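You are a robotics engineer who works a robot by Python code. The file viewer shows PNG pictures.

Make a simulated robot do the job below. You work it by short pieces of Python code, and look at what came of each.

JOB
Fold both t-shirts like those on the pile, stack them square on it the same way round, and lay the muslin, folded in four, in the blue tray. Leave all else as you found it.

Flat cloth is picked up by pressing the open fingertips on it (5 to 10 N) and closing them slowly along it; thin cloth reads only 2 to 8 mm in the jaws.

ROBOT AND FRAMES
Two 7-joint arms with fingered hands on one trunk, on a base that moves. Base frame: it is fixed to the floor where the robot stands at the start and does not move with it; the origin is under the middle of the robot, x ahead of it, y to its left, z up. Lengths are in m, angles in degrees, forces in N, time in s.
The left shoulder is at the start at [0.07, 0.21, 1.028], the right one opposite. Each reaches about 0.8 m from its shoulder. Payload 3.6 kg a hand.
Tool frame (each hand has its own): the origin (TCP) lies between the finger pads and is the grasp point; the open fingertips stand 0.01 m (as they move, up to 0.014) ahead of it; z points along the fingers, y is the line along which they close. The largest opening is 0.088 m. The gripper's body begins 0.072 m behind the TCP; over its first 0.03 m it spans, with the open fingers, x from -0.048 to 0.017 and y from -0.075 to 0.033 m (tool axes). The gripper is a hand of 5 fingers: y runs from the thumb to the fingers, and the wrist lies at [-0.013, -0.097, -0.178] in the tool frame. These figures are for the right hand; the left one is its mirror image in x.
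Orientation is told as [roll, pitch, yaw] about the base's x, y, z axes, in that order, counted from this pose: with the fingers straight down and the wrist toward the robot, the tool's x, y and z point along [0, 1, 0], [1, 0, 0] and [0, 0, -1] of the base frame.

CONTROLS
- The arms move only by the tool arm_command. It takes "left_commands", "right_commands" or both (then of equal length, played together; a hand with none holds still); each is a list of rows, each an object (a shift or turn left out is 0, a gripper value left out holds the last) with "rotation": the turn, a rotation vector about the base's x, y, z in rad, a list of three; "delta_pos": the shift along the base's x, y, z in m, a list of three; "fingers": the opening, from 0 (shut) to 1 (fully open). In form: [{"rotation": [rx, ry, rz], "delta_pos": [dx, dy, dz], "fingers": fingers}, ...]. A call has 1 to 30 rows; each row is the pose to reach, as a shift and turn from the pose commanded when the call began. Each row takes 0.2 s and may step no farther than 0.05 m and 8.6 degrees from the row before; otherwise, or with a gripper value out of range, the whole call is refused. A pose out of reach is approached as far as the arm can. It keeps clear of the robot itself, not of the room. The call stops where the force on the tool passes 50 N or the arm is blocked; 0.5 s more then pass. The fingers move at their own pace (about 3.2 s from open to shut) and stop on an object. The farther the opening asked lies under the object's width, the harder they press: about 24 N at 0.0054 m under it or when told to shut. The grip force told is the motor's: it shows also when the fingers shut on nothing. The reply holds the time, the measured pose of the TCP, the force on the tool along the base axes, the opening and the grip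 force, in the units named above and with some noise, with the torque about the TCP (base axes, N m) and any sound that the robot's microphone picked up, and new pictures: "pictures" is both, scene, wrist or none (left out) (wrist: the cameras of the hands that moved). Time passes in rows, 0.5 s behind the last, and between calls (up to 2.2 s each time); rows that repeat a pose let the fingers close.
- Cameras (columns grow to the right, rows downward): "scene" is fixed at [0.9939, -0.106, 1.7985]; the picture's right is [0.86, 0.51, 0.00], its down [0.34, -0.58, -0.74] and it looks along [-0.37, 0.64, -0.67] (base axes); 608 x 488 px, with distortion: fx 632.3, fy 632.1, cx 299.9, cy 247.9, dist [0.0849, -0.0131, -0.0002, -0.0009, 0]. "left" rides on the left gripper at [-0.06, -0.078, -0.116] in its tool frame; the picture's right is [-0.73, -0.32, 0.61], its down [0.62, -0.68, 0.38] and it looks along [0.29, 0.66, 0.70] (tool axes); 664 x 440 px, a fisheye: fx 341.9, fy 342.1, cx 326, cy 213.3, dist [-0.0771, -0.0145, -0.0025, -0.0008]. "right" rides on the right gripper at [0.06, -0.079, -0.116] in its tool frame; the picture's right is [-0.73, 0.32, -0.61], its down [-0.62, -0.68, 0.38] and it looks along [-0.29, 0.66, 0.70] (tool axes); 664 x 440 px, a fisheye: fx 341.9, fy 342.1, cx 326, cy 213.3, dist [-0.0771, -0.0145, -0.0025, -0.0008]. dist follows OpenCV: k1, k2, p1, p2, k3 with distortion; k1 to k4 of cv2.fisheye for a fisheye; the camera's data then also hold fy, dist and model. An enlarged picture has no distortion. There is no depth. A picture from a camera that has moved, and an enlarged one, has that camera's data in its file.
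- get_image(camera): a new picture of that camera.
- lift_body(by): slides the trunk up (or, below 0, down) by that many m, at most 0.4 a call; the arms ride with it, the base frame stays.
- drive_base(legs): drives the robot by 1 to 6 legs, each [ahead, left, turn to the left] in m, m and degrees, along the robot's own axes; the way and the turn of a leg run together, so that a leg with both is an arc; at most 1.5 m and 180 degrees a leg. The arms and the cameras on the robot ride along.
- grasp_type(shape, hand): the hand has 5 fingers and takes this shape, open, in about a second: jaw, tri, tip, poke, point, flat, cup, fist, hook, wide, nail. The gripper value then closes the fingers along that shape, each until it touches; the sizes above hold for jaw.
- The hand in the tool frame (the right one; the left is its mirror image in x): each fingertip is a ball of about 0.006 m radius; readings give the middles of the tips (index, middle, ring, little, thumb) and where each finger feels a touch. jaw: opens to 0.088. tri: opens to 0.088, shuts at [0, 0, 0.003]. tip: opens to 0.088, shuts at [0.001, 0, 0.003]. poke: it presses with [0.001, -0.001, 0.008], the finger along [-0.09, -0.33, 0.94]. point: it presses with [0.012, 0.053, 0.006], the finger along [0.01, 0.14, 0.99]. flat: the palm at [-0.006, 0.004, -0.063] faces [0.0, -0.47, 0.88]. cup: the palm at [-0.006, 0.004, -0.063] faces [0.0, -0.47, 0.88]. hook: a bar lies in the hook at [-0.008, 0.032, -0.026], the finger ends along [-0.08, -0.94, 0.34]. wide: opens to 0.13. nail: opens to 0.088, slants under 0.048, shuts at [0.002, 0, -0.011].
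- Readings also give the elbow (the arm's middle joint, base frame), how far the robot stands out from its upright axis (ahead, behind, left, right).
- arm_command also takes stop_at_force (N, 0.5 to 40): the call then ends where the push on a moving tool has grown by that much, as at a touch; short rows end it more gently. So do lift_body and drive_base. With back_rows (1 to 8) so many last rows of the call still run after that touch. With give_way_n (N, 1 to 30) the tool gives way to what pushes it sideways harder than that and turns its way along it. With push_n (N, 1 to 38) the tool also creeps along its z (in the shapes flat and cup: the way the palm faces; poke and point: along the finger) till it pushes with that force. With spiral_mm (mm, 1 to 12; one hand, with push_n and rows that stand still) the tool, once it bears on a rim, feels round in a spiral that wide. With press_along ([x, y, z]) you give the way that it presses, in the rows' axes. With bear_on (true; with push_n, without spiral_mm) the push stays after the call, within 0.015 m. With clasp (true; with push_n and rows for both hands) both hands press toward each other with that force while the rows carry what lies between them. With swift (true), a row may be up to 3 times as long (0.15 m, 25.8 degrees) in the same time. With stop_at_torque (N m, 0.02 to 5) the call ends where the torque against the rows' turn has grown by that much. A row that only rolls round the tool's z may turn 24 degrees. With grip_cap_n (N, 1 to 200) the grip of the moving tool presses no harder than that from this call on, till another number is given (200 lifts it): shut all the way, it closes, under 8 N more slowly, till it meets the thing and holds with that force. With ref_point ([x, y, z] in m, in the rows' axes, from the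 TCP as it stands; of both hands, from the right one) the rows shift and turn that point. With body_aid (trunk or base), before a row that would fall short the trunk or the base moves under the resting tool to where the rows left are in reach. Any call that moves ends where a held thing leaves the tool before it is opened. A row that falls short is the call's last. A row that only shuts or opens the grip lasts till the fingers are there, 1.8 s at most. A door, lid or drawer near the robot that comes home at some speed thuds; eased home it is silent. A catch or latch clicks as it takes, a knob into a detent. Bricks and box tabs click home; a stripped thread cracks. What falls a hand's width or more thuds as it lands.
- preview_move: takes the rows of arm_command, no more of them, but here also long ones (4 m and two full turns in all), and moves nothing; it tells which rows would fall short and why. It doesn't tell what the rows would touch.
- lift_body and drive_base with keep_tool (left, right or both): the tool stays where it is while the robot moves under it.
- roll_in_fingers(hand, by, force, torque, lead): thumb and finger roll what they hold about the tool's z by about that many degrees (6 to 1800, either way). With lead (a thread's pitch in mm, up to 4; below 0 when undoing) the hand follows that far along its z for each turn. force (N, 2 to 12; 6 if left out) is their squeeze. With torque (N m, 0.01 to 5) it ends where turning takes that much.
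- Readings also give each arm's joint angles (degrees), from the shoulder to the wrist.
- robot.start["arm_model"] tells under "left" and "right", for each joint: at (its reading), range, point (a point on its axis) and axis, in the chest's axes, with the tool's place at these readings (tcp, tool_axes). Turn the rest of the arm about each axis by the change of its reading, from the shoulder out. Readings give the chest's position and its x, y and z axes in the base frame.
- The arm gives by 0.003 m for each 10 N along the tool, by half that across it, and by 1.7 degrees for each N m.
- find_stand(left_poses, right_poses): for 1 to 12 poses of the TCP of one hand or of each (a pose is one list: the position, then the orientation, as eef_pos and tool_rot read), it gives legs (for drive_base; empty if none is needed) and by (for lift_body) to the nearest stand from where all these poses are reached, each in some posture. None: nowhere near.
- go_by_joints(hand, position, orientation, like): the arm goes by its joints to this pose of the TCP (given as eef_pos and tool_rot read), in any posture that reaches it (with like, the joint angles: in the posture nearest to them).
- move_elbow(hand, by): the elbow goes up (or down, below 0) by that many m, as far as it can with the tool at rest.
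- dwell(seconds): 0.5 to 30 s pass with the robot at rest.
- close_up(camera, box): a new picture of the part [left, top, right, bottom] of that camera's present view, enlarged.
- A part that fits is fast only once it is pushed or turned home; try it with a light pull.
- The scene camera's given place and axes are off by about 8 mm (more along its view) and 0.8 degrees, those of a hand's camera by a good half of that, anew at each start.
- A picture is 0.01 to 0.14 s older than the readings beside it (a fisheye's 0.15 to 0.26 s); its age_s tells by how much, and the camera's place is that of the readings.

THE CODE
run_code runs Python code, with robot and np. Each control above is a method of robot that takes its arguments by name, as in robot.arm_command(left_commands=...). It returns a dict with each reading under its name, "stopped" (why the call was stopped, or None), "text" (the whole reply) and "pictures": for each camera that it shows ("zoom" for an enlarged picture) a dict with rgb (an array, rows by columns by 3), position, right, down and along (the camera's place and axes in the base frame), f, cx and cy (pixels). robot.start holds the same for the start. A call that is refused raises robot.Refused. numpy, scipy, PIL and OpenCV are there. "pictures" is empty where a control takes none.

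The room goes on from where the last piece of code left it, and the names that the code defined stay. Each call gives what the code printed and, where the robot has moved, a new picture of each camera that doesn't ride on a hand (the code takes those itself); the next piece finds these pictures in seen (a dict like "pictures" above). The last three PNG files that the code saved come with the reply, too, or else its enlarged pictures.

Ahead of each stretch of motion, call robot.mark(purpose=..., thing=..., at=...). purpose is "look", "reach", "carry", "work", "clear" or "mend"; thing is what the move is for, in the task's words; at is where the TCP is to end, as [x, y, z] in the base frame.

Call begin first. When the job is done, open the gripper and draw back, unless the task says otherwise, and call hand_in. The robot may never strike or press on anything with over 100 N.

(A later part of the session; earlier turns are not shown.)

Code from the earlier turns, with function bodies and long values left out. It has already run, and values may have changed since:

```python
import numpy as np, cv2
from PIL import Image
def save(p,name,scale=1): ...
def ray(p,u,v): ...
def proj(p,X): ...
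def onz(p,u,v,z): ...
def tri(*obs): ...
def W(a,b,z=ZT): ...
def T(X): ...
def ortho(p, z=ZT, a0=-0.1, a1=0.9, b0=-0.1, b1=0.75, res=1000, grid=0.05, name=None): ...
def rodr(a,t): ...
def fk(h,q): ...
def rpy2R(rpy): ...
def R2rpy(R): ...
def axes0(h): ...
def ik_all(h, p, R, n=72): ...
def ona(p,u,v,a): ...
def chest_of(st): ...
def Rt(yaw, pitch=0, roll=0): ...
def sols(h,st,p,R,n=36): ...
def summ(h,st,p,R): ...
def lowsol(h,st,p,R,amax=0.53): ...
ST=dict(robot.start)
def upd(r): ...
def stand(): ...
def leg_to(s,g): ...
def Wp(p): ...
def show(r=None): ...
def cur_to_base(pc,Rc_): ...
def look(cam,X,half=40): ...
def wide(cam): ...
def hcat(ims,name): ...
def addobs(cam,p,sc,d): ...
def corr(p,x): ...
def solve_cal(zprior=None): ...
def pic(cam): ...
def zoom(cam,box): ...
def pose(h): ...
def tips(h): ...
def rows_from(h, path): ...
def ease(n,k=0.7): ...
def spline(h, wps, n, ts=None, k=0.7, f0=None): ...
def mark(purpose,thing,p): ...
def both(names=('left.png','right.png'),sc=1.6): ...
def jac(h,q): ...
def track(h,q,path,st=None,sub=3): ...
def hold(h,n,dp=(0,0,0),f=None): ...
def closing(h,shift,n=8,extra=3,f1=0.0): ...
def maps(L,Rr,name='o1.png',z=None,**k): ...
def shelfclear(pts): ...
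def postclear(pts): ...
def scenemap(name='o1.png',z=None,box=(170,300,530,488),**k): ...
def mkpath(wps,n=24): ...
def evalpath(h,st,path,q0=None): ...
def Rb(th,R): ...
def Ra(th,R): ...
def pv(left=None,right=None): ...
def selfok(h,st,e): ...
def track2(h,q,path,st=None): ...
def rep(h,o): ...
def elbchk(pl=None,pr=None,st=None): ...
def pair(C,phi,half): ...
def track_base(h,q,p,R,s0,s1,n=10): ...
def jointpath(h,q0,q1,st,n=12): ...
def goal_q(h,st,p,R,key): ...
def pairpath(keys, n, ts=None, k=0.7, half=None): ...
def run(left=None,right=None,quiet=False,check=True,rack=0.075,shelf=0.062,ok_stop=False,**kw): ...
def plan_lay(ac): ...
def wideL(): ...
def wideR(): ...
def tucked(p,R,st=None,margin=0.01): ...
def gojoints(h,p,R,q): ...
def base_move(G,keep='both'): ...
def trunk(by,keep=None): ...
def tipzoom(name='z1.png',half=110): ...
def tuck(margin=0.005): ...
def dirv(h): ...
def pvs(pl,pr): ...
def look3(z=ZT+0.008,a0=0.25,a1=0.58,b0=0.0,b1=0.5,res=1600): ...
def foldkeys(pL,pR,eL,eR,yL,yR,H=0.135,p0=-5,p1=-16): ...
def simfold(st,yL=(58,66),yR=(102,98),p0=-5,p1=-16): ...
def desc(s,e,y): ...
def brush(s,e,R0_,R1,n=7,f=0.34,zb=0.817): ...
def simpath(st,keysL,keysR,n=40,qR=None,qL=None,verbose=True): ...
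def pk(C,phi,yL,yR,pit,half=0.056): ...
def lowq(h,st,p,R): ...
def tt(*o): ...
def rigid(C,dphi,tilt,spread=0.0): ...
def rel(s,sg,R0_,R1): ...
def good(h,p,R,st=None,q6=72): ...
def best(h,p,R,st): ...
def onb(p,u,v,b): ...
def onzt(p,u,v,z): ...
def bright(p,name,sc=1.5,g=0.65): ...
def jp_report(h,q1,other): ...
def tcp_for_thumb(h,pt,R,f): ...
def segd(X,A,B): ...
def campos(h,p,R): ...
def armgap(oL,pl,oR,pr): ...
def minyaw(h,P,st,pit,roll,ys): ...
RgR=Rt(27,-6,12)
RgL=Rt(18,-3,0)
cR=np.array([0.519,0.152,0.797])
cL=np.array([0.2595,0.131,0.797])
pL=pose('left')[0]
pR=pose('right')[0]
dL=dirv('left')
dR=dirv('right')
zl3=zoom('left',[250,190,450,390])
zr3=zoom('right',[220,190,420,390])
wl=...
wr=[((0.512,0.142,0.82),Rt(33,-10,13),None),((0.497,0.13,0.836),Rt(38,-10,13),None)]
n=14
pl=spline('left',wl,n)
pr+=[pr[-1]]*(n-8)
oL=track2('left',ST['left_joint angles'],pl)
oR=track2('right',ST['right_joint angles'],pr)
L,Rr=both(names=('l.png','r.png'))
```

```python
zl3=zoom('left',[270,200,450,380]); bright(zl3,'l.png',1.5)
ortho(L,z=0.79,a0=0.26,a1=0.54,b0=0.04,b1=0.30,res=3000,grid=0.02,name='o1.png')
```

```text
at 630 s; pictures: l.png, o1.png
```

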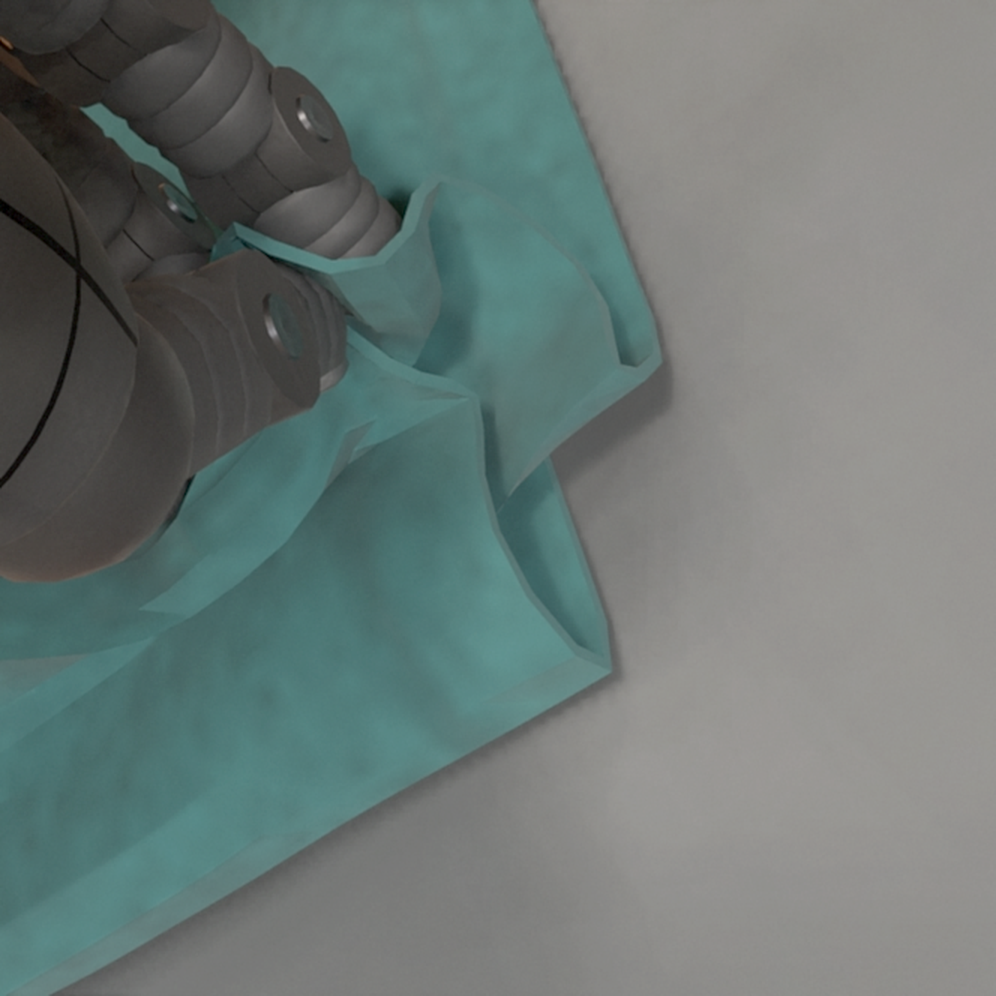

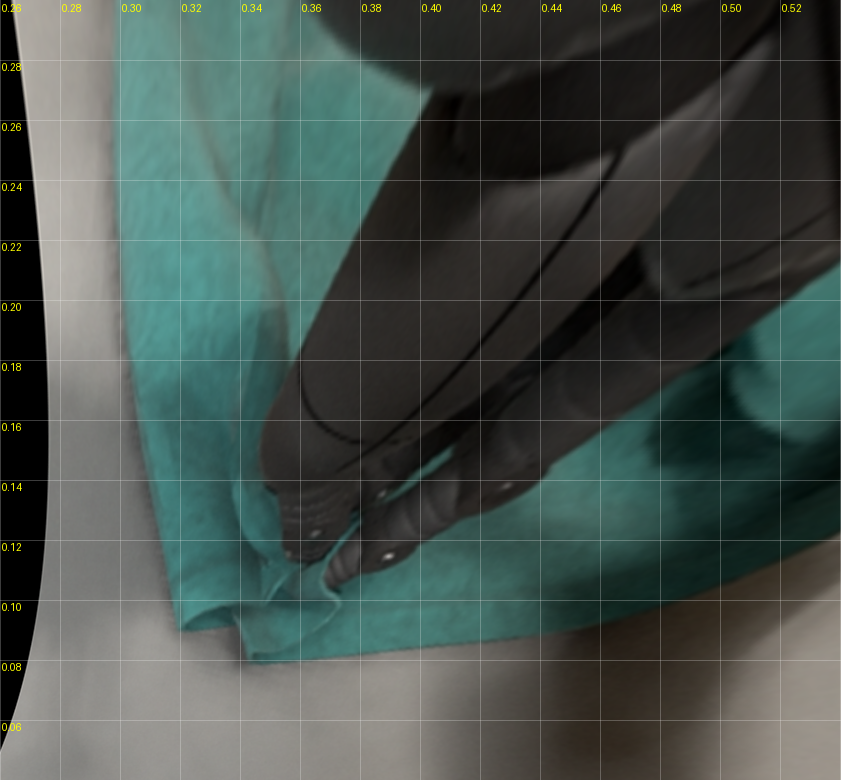

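```python
R1=Rt(14,-5)
seq=[((0.356,0.106,0.804),0.06),((0.360,0.107,0.805),0.12),((0.365,0.108,0.806),0.18),((0.372,0.109,0.806),0.22),((0.380,0.110,0.807),0.22),((0.385,0.111,0.812),0.22)]
pl=[(np.array(p),R1,f) for p,f in seq]
sub=mkpath([(pl[-1][0],R1),((0.381,0.115,0.83),R1),((0.34,0.14,0.852),Rt(22,-7)),((0.27,0.19,0.89),Rt(40,-10))],12)
pl+=[(p,R,0.22+0.15*i/11) for i,(p,R,f) in enumerate(sub)][1:]
n=len(pl); oL=track2('left',ST['left_joint angles'],pl); oR=track2('right',ST['right_joint angles'],hold('right',n)); rep('left',oL); print(armgap(oL,pl,oR,hold('right',n)))
mark('clear','teal t-shirt (left hem corner)',pl[-1][0])
run(left=pl,ok_stop=True)
L,Rr=both(names=('l.png','r.png'))
```

```text
left shelf 0.208 rack 0.309 q6 -43 q4 96..115 flags [] end [  65   35 -103  115   17  -43   61] [-0.11  0.09  1.14]
[0.132 0.076 0.111 0.108]
stopped: None t 634.2
left [0.269  0.1894 0.8903] [ -0.4 -10.2  40.1] F [-0.1  0.5 -1.1] w 0.0309 g 0.0 elb [-0.11  0.08  1.13] q [  64   35 -102  116   17  -44   61]
right [0.4968 0.1306 0.835 ] [ 13.  -10.1  37.8] F [ 1.1 -1.3  0.4] w 0.0002 g 11.2 elb [ 0.49 -0.27  0.97] q [-25   9 -11 126 -35 -69  72]
stand [ 0.242 -0.232 88.3    1.255] out [0.48, 0.27, 0.43, 0.31]
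at 634 s; pictures: scene, l.png, r.png
```

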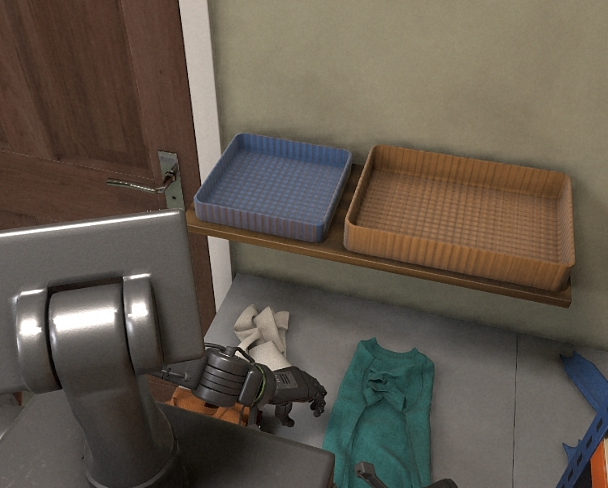

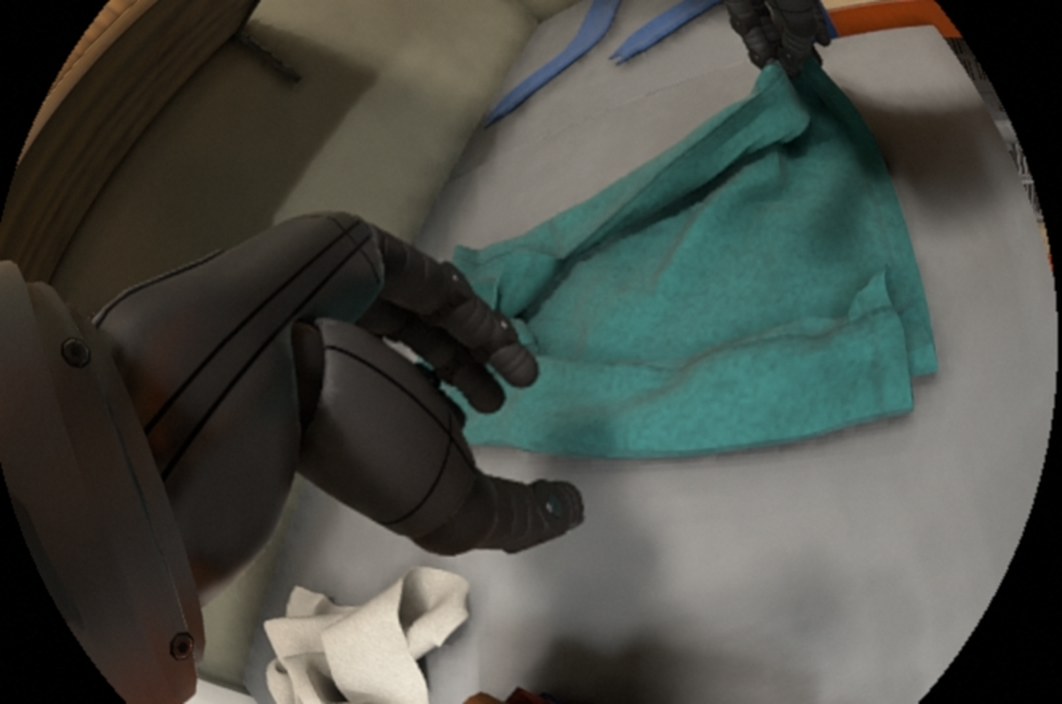

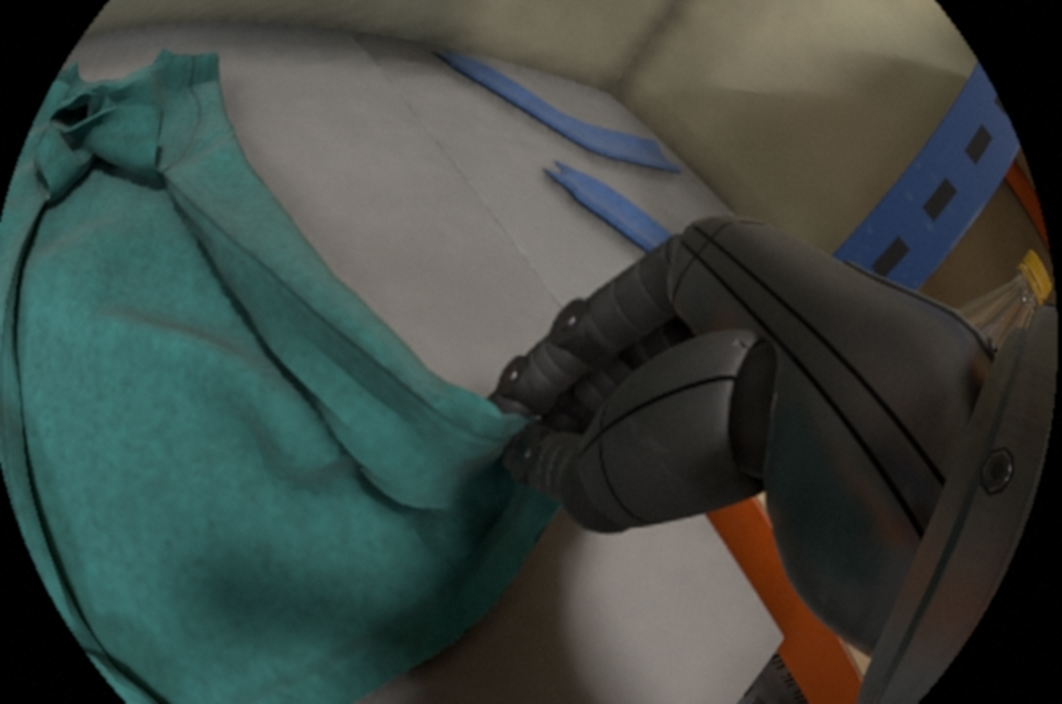

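```python
wr=[((0.47,0.121,0.836),Rt(38,-13,13),None),((0.448,0.116,0.824),Rt(37,-17,13),None),((0.436,0.114,0.806),Rt(36,-19,13),None)]
pr=spline('right',wr,9); n=9
oL=track2('left',ST['left_joint angles'],hold('left',n)); oR=track2('right',ST['right_joint angles'],pr); rep('right',oR); print(armgap(oL,hold('left',n),oR,pr))
mark('work','teal t-shirt (fold the right hem corner in)',pr[-1][0])
run(right=pr,ok_stop=True)
L,Rr=both(names=('l.png','r.png')); zs=scenemap('o1.png',z=0.80,box=(260,290,500,488),a0=0.2,a1=0.6,b0=0.1,b1=0.52,res=2000)
```

```text
right shelf 0.327 rack 0.144 q6 -69 q4 115..126 flags [] end [-26   6 -26 115 -61 -69  91] [ 0.47 -0.28  0.97]
[0.16  0.129 0.188 0.126]
stopped: None t 637.2
left [0.2688 0.1898 0.8902] [ -0.3 -10.1  40.1] F [ 0.2  0.1 -0.9] w 0.0309 g 0.1 elb [-0.11  0.08  1.14] q [  64   35 -103  115   17  -44   61]
right [0.4358 0.1144 0.8053] [ 13.2 -18.6  36.2] F [ 0.4 -1.3  0.7] w 0.0002 g 10.7 elb [ 0.46 -0.28  0.97] q [-26   5 -24 115 -61 -68  90]
stand [ 0.242 -0.232 88.3    1.255] out [0.48, 0.27, 0.43, 0.29]
at 637 s; pictures: scene, l.png, r.png, o1.png
```

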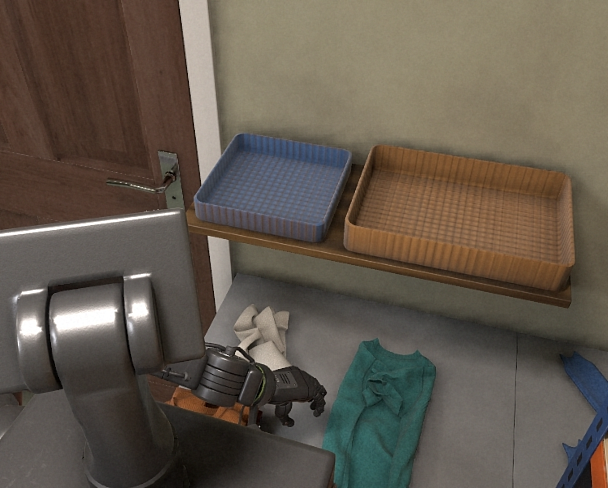

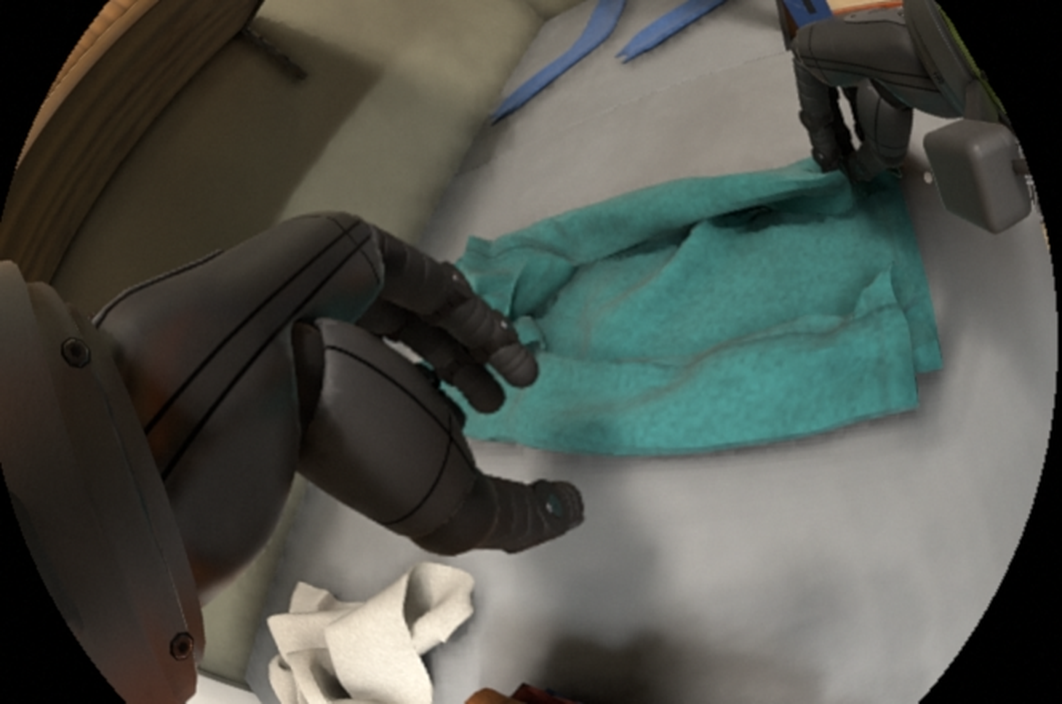

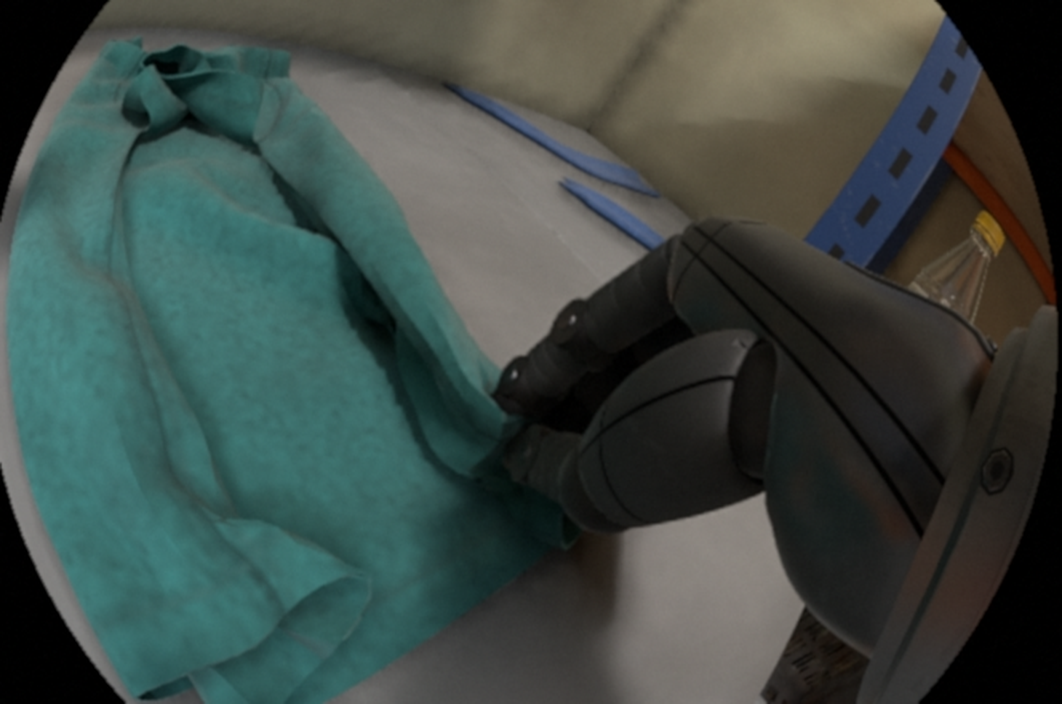

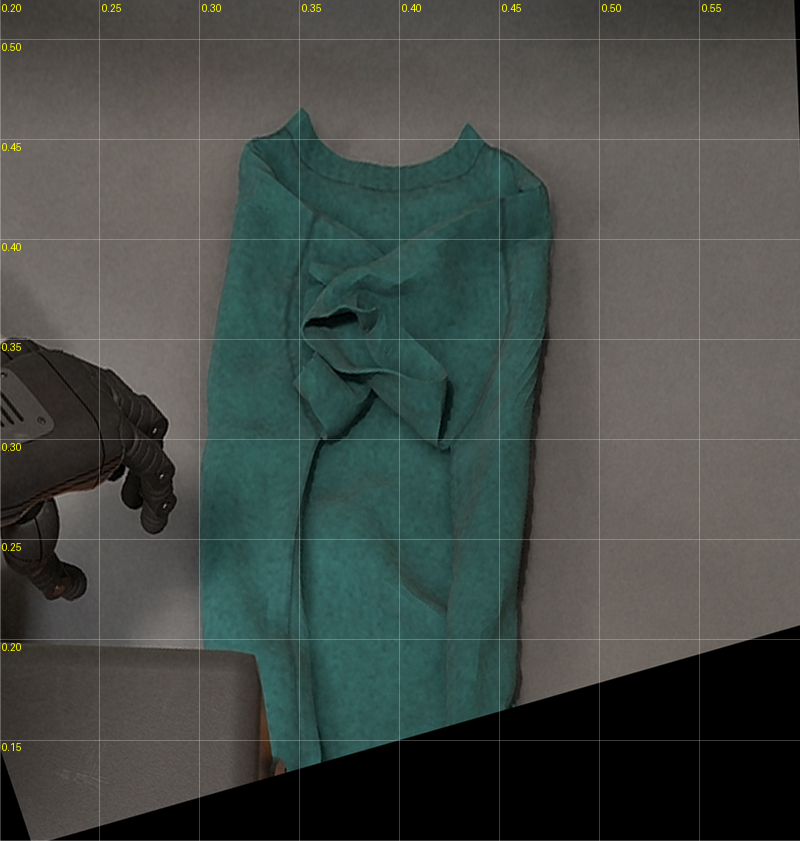

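```python
zl3=zoom('left',[440,50,600,210]); zr3=zoom('right',[220,190,420,390]); bright(zl3,'l.png',1.5); bright(zr3,'r.png',1.5,0.55)
hcat([ortho(L,z=0.79,a0=0.28,a1=0.52,b0=0.04,b1=0.32,res=2600,grid=0.02),ortho(Rr,z=0.79,a0=0.28,a1=0.52,b0=0.04,b1=0.32,res=2600,grid=0.02)],'o1.png')
```

```text
at 637 s; pictures: l.png, r.png, o1.png
```

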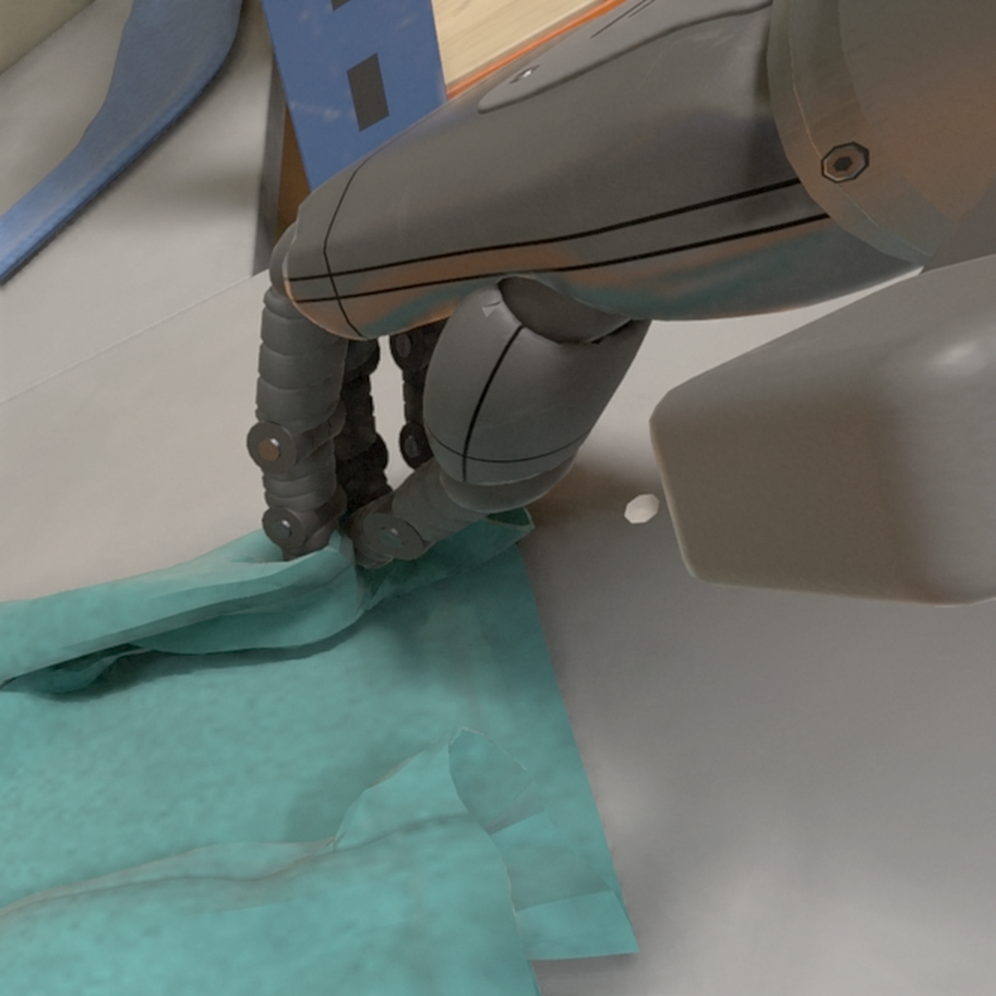

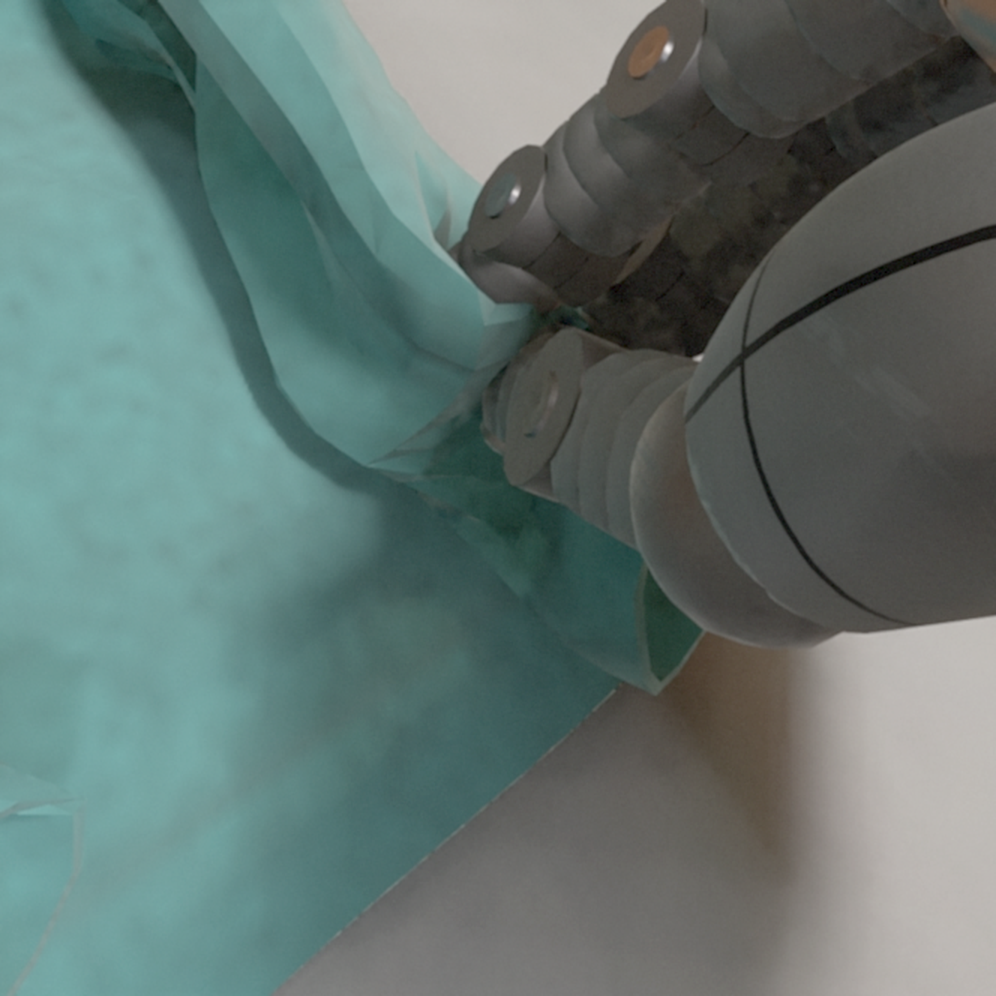

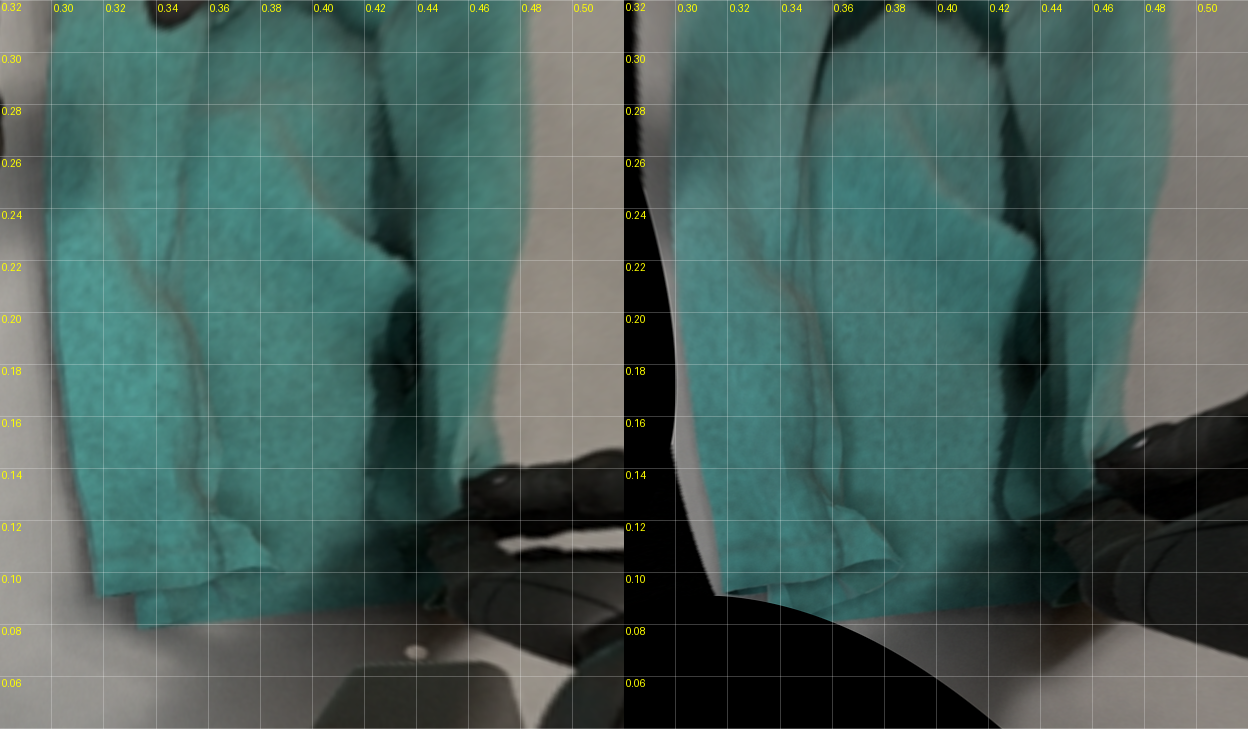

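```python
s0=stand()
for tz in (1.255,1.235,1.22):
    st=s0[:3]+(tz,); print(tz)
    for pL_,yL in (((0.333,0.44,0.792),58),):
        kL=[(pL_,Rt(yL,-12))]; kR=[((0.457,0.432,0.792),Rt(98,-8))]
        wl,wr=foldkeys(pL_,kR[0][0],(0.322,0.165,0.823),(0.446,0.16,0.823),(58,58),(98,102),p0=-10)
        kL+=[(p,R) for p,R,f in wl]+[((0.32,0.09,0.818),Rt(58,-16))]; kR+=[(p,R) for p,R,f in wr]+[((0.444,0.085,0.818),Rt(102,-16))]
        try:
            oL,oR=simpath(st,kL,kR,40); print(armgap(oL,mkpath(kL,40),oR,mkpath(kR,40)))
        except Exception as e: print('fail',e)
```

```text
1.255
fail min() iterable argument is empty
1.235
fail min() iterable argument is empty
1.22
fail min() iterable argument is empty
at 637 s; pictures: none, as the robot has not moved
```

```python
for tz in (1.29,1.255,1.22,1.19):
    st=s0[:3]+(tz,); out=[]
    for pit in (-3,-10,-20):
        b=0.34
        while b<0.52 and any(x[1][3]>25 and x[1][5]<0 and selfok('left',st,x[2]) and abs(x[1][5])<78 for x in sols('left',st,(0.333,b+0.005,0.792),Rt(60,pit),36)): b+=0.005
        out.append(round(b,3))
    print(tz,out)
```

```text
1.29 [0.365, 0.38, 0.385]
1.255 [0.39, 0.405, 0.415]
1.22 [0.41, 0.425, 0.44]
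1.19 [0.425, 0.44, 0.455]
at 637 s; pictures: none, as the robot has not moved
```

```python
R2=Rt(38,-5,12)
wr=[((0.432,0.116,0.809),Rt(36,-17,13),0.14),((0.418,0.123,0.815),Rt(37,-10,12),0.42),((0.409,0.13,0.812),R2,0.62),((0.408,0.131,0.798),R2,0.62)]
pr=spline('right',wr,14,ts=[0.2,0.55,0.8,1.0],k=0.2)
oR=track2('right',ST['right_joint angles'],pr); rep('right',oR); n=14
oL=track2('left',ST['left_joint angles'],hold('left',n)); print(armgap(oL,hold('left',n),oR,pr))
tw=mkpath([(pr[-1][0],R2),(pr[-1][0]+[0,-0.052,-0.005],R2)],8); rep('right',track2('right',oR[-1][0],tw))
mark('work','teal t-shirt (draw it nearer)',(0.408,0.079,0.794))
run(right=pr,ok_stop=True,quiet=True)
run(right=hold('right',5,(0,0,-0.003)),push_n=4,press_along=[0,0,-1]); print(np.round(tips('right'),3))
L=pic('left'); save(L,'l.png',1.6)
```

```text
right shelf 0.325 rack 0.150 q6 -79 q4 115..119 flags [] end [-18   6 -26 116 -42 -77  83] [ 0.47 -0.24  0.96]
[0.134 0.099 0.158 0.106]
  right shelf 0.332 rack 0.146 q6 -77 q4 116..120 flags [] end [-27   9 -28 120 -46 -75  87] [ 0.49 -0.29  0.97]
stopped: None t 641.6
left [0.2687 0.1896 0.8903] [ -0.3 -10.2  40.1] F [ 0.3  0.3 -0.9] w 0.0309 g 0.3 elb [-0.11  0.08  1.14] q [  64   35 -103  115   17  -44   61]
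right [0.4087 0.1304 0.7952] [12.2 -5.2 38.1] F [ 1.5 -0.7  3.3] w 0.0541 g 0.0 elb [ 0.44 -0.26  0.96] q [-21   1 -21 116 -44 -71  78]
stand [ 0.242 -0.232 88.3    1.255] out [0.48, 0.27, 0.43, 0.27]
[[0.431 0.155 0.797]
 [0.441 0.144 0.793]
 [0.45  0.134 0.794]
 [0.459 0.123 0.801]
 [0.382 0.11  0.789]]
at 642 s; pictures: scene, l.png
```

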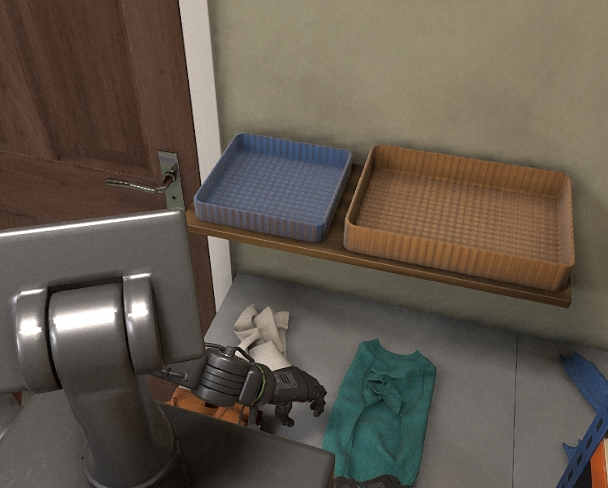

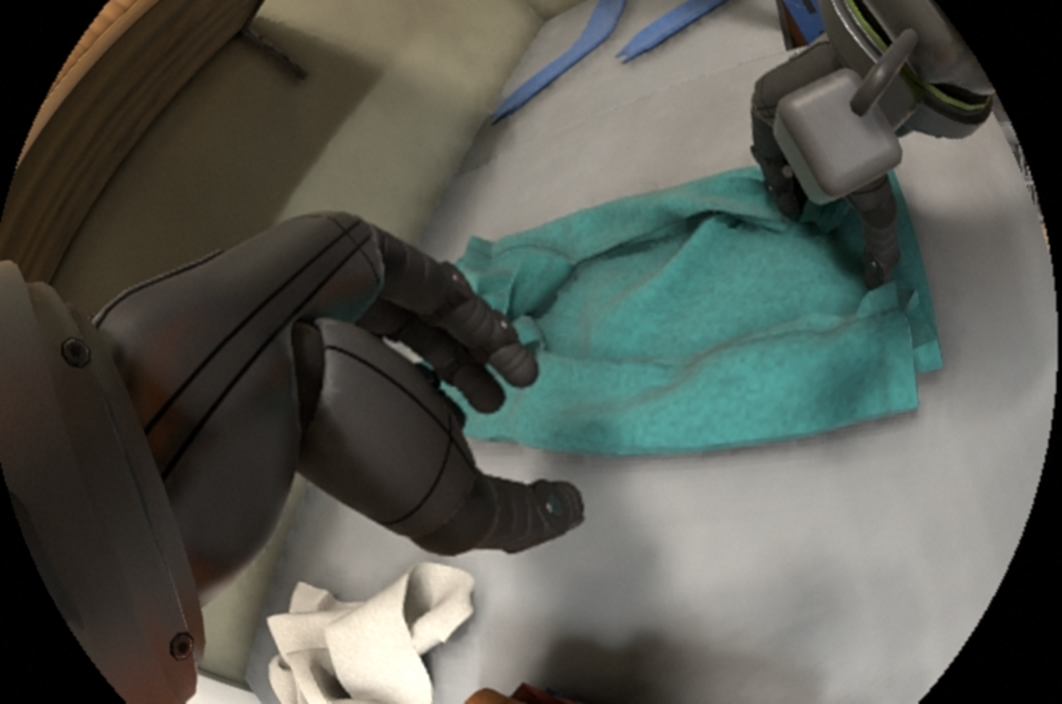

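```python
pr=spline('right',[(pose('right')[0]+[0,-0.053,0],None,None)],9)
run(right=pr,push_n=4,press_along=[0,0,-1])
L,Rr=both(names=('l.png','r.png')); zs=scenemap('o1.png',z=0.80,box=(260,290,500,488),a0=0.2,a1=0.6,b0=0.1,b1=0.52,res=2000)
```

```text
stopped: None t 644.0
left [0.2687 0.1898 0.8902] [ -0.3 -10.2  40.1] F [-0.3  0.5 -1. ] w 0.0309 g 0.1 elb [-0.11  0.08  1.14] q [  65   35 -103  115   17  -44   61]
right [0.4084 0.0782 0.795 ] [12.2 -5.1 38. ] F [1.  1.1 5.1] w 0.0559 g 0.0 elb [ 0.45 -0.31  0.98] q [-31   3 -23 121 -47 -69  81]
stand [ 0.242 -0.232 88.3    1.255] out [0.48, 0.27, 0.43, 0.28]
at 644 s; pictures: scene, l.png, r.png, o1.png
```

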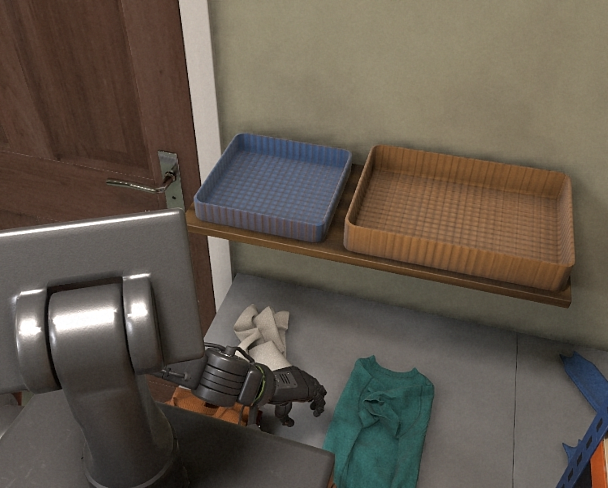

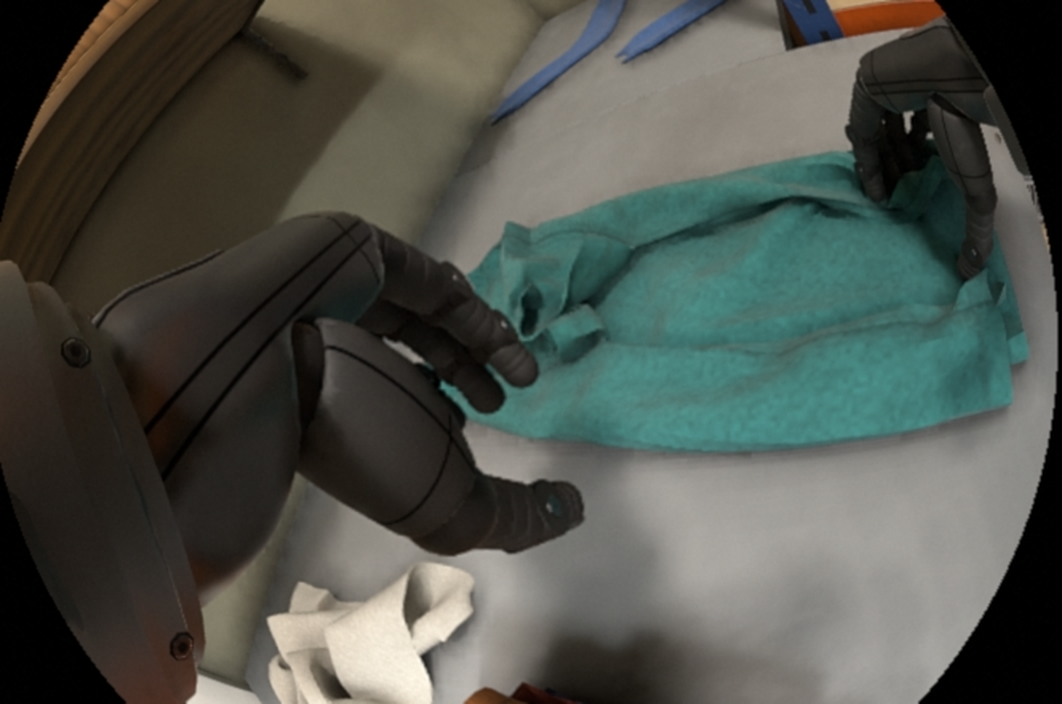

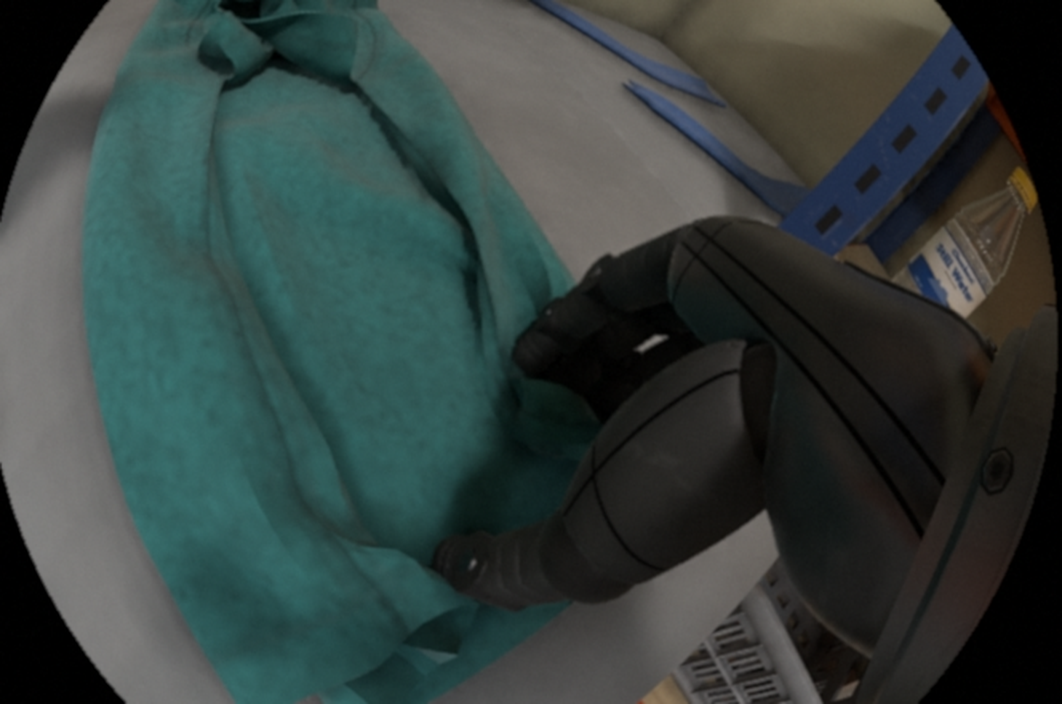

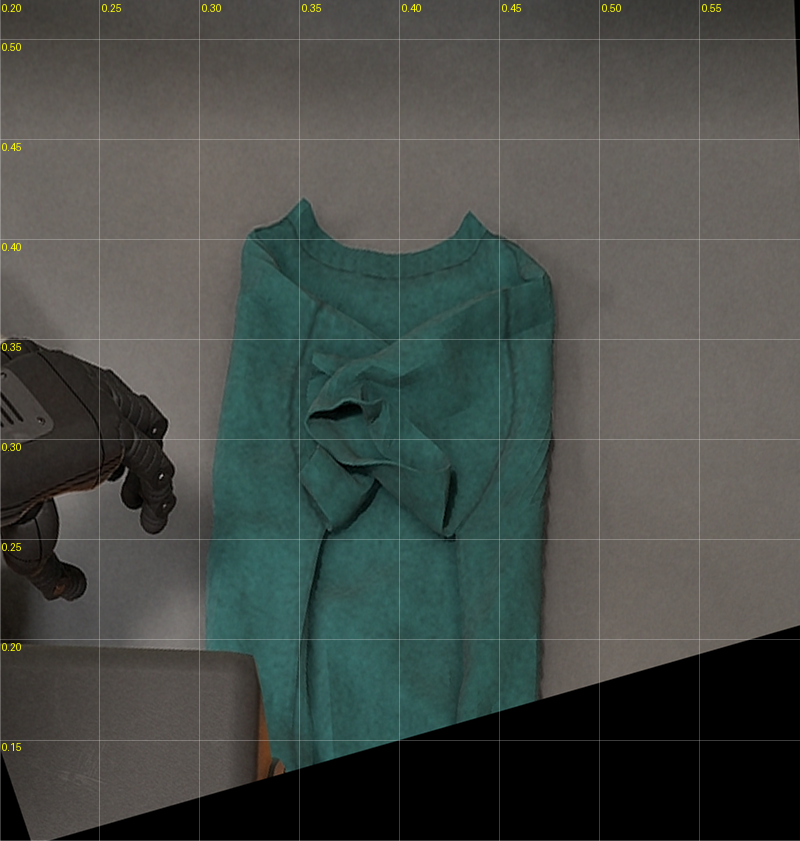

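```python
PLs=np.array([0.3355,0.3955,0.793]); PRs=np.array([0.459,0.384,0.793]); RLs=Rt(64,-9); RRs=Rt(102,-6)
pR0=pose('right')[0]
wr=[(pR0+[0.002,0.006,0.035],Rt(42,-6,11),0.58),((0.445,0.24,0.87),Rt(78,-7,4),0.5),(PRs+[0,-0.004,0.04],RRs,0.45)]
wl=[((0.305,0.31,0.875),Rt(56,-10),0.42),(PLs+[-0.002,-0.004,0.04],RLs,0.45)]
n=19; pr=spline('right',wr,n,ts=[0.16,0.58,1.0]); pl=spline('left',wl,n)
oL=track2('left',ST['left_joint angles'],pl); oR=track2('right',ST['right_joint angles'],pr); rep('left',oL); rep('right',oR); print(armgap(oL,pl,oR,pr), pvs(pl,pr))
eL=(0.328,0.112,0.823); eR=(0.451,0.118,0.823)
fl,fr=foldkeys(PLs,PRs,eL,eR,(64,60),(102,102),p0=-9,p1=-12)
kL=[(pl[-1][0],RLs),(PLs,RLs)]+[(p,R) for p,R,f in fl]+[((0.327,0.05,0.818),Rt(60,-6))]; kR=[(pr[-1][0],RRs),(PRs,RRs)]+[(p,R) for p,R,f in fr]+[((0.45,0.055,0.818),Rt(100,-6))]
a_,b_=simpath(stand(),kL,kR,48,qR=oR[-1][0],qL=oL[-1][0]); print(armgap(a_,mkpath(kL,48),b_,mkpath(kR,48)))
print([round(float(x[1][3][0]),2) for x in b_][::3])
```

```text
left shelf 0.114 rack 0.376 q6 -44 q4 51..115 flags [] end [ 63   2 -98  51  31 -33  59] [0.06 0.11 1.11]
  right shelf 0.118 rack 0.080 q6 -75 q4 75..130 flags [] end [ 28  23 -28  75  27 -49   6] [ 0.56 -0.01  1.01]
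[0.143 0.137 0.126 0.074] every row is in reach
  left shelf 0.106 rack 0.341 q6 -80 q4 34..115 flags [] end [  38   18 -104  115   -9  -80   81] [-0.03  0.03  1.02]
  right shelf 0.118 rack 0.033 q6 -66 q4 65..132 flags [] end [-38  34 -13 132  -1 -46  27] [ 0.62 -0.31  1.03]
[0.141 0.128 0.123 0.072]
[0.56, 0.55, 0.55, 0.56, 0.57, 0.59, 0.6, 0.62, 0.63, 0.63, 0.64, 0.64, 0.63, 0.62, 0.62, 0.62]
at 644 s; pictures: scene
```

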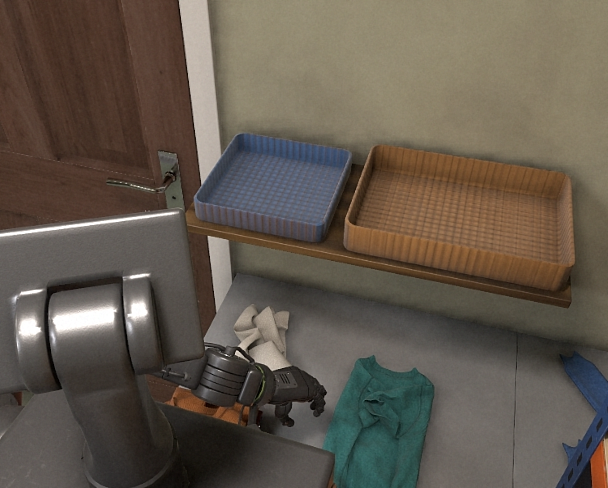

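```python
print(stand(), pose('left'), pose('right'))
```

```text
(np.float64(0.2416), np.float64(-0.232), 88.3, 1.2552) (array([0.2687, 0.1898, 0.8902]), array([[-0.64340556,  0.75283228,  0.13882666],
       [ 0.76550815,  0.63394365,  0.1100578 ],
       [-0.00515321,  0.17708474, -0.98418212]])) (array([0.4084, 0.0782, 0.795 ]), array([[-0.61656054,  0.78489107, -0.06163688],
       [ 0.75864868,  0.61322411,  0.22001901],
       [ 0.21048818,  0.0888943 , -0.97354637]]))
at 644 s; pictures: none, as the robot has not moved
```

```python
both()
```

```text
at 644 s; pictures: left.png, right.png
```

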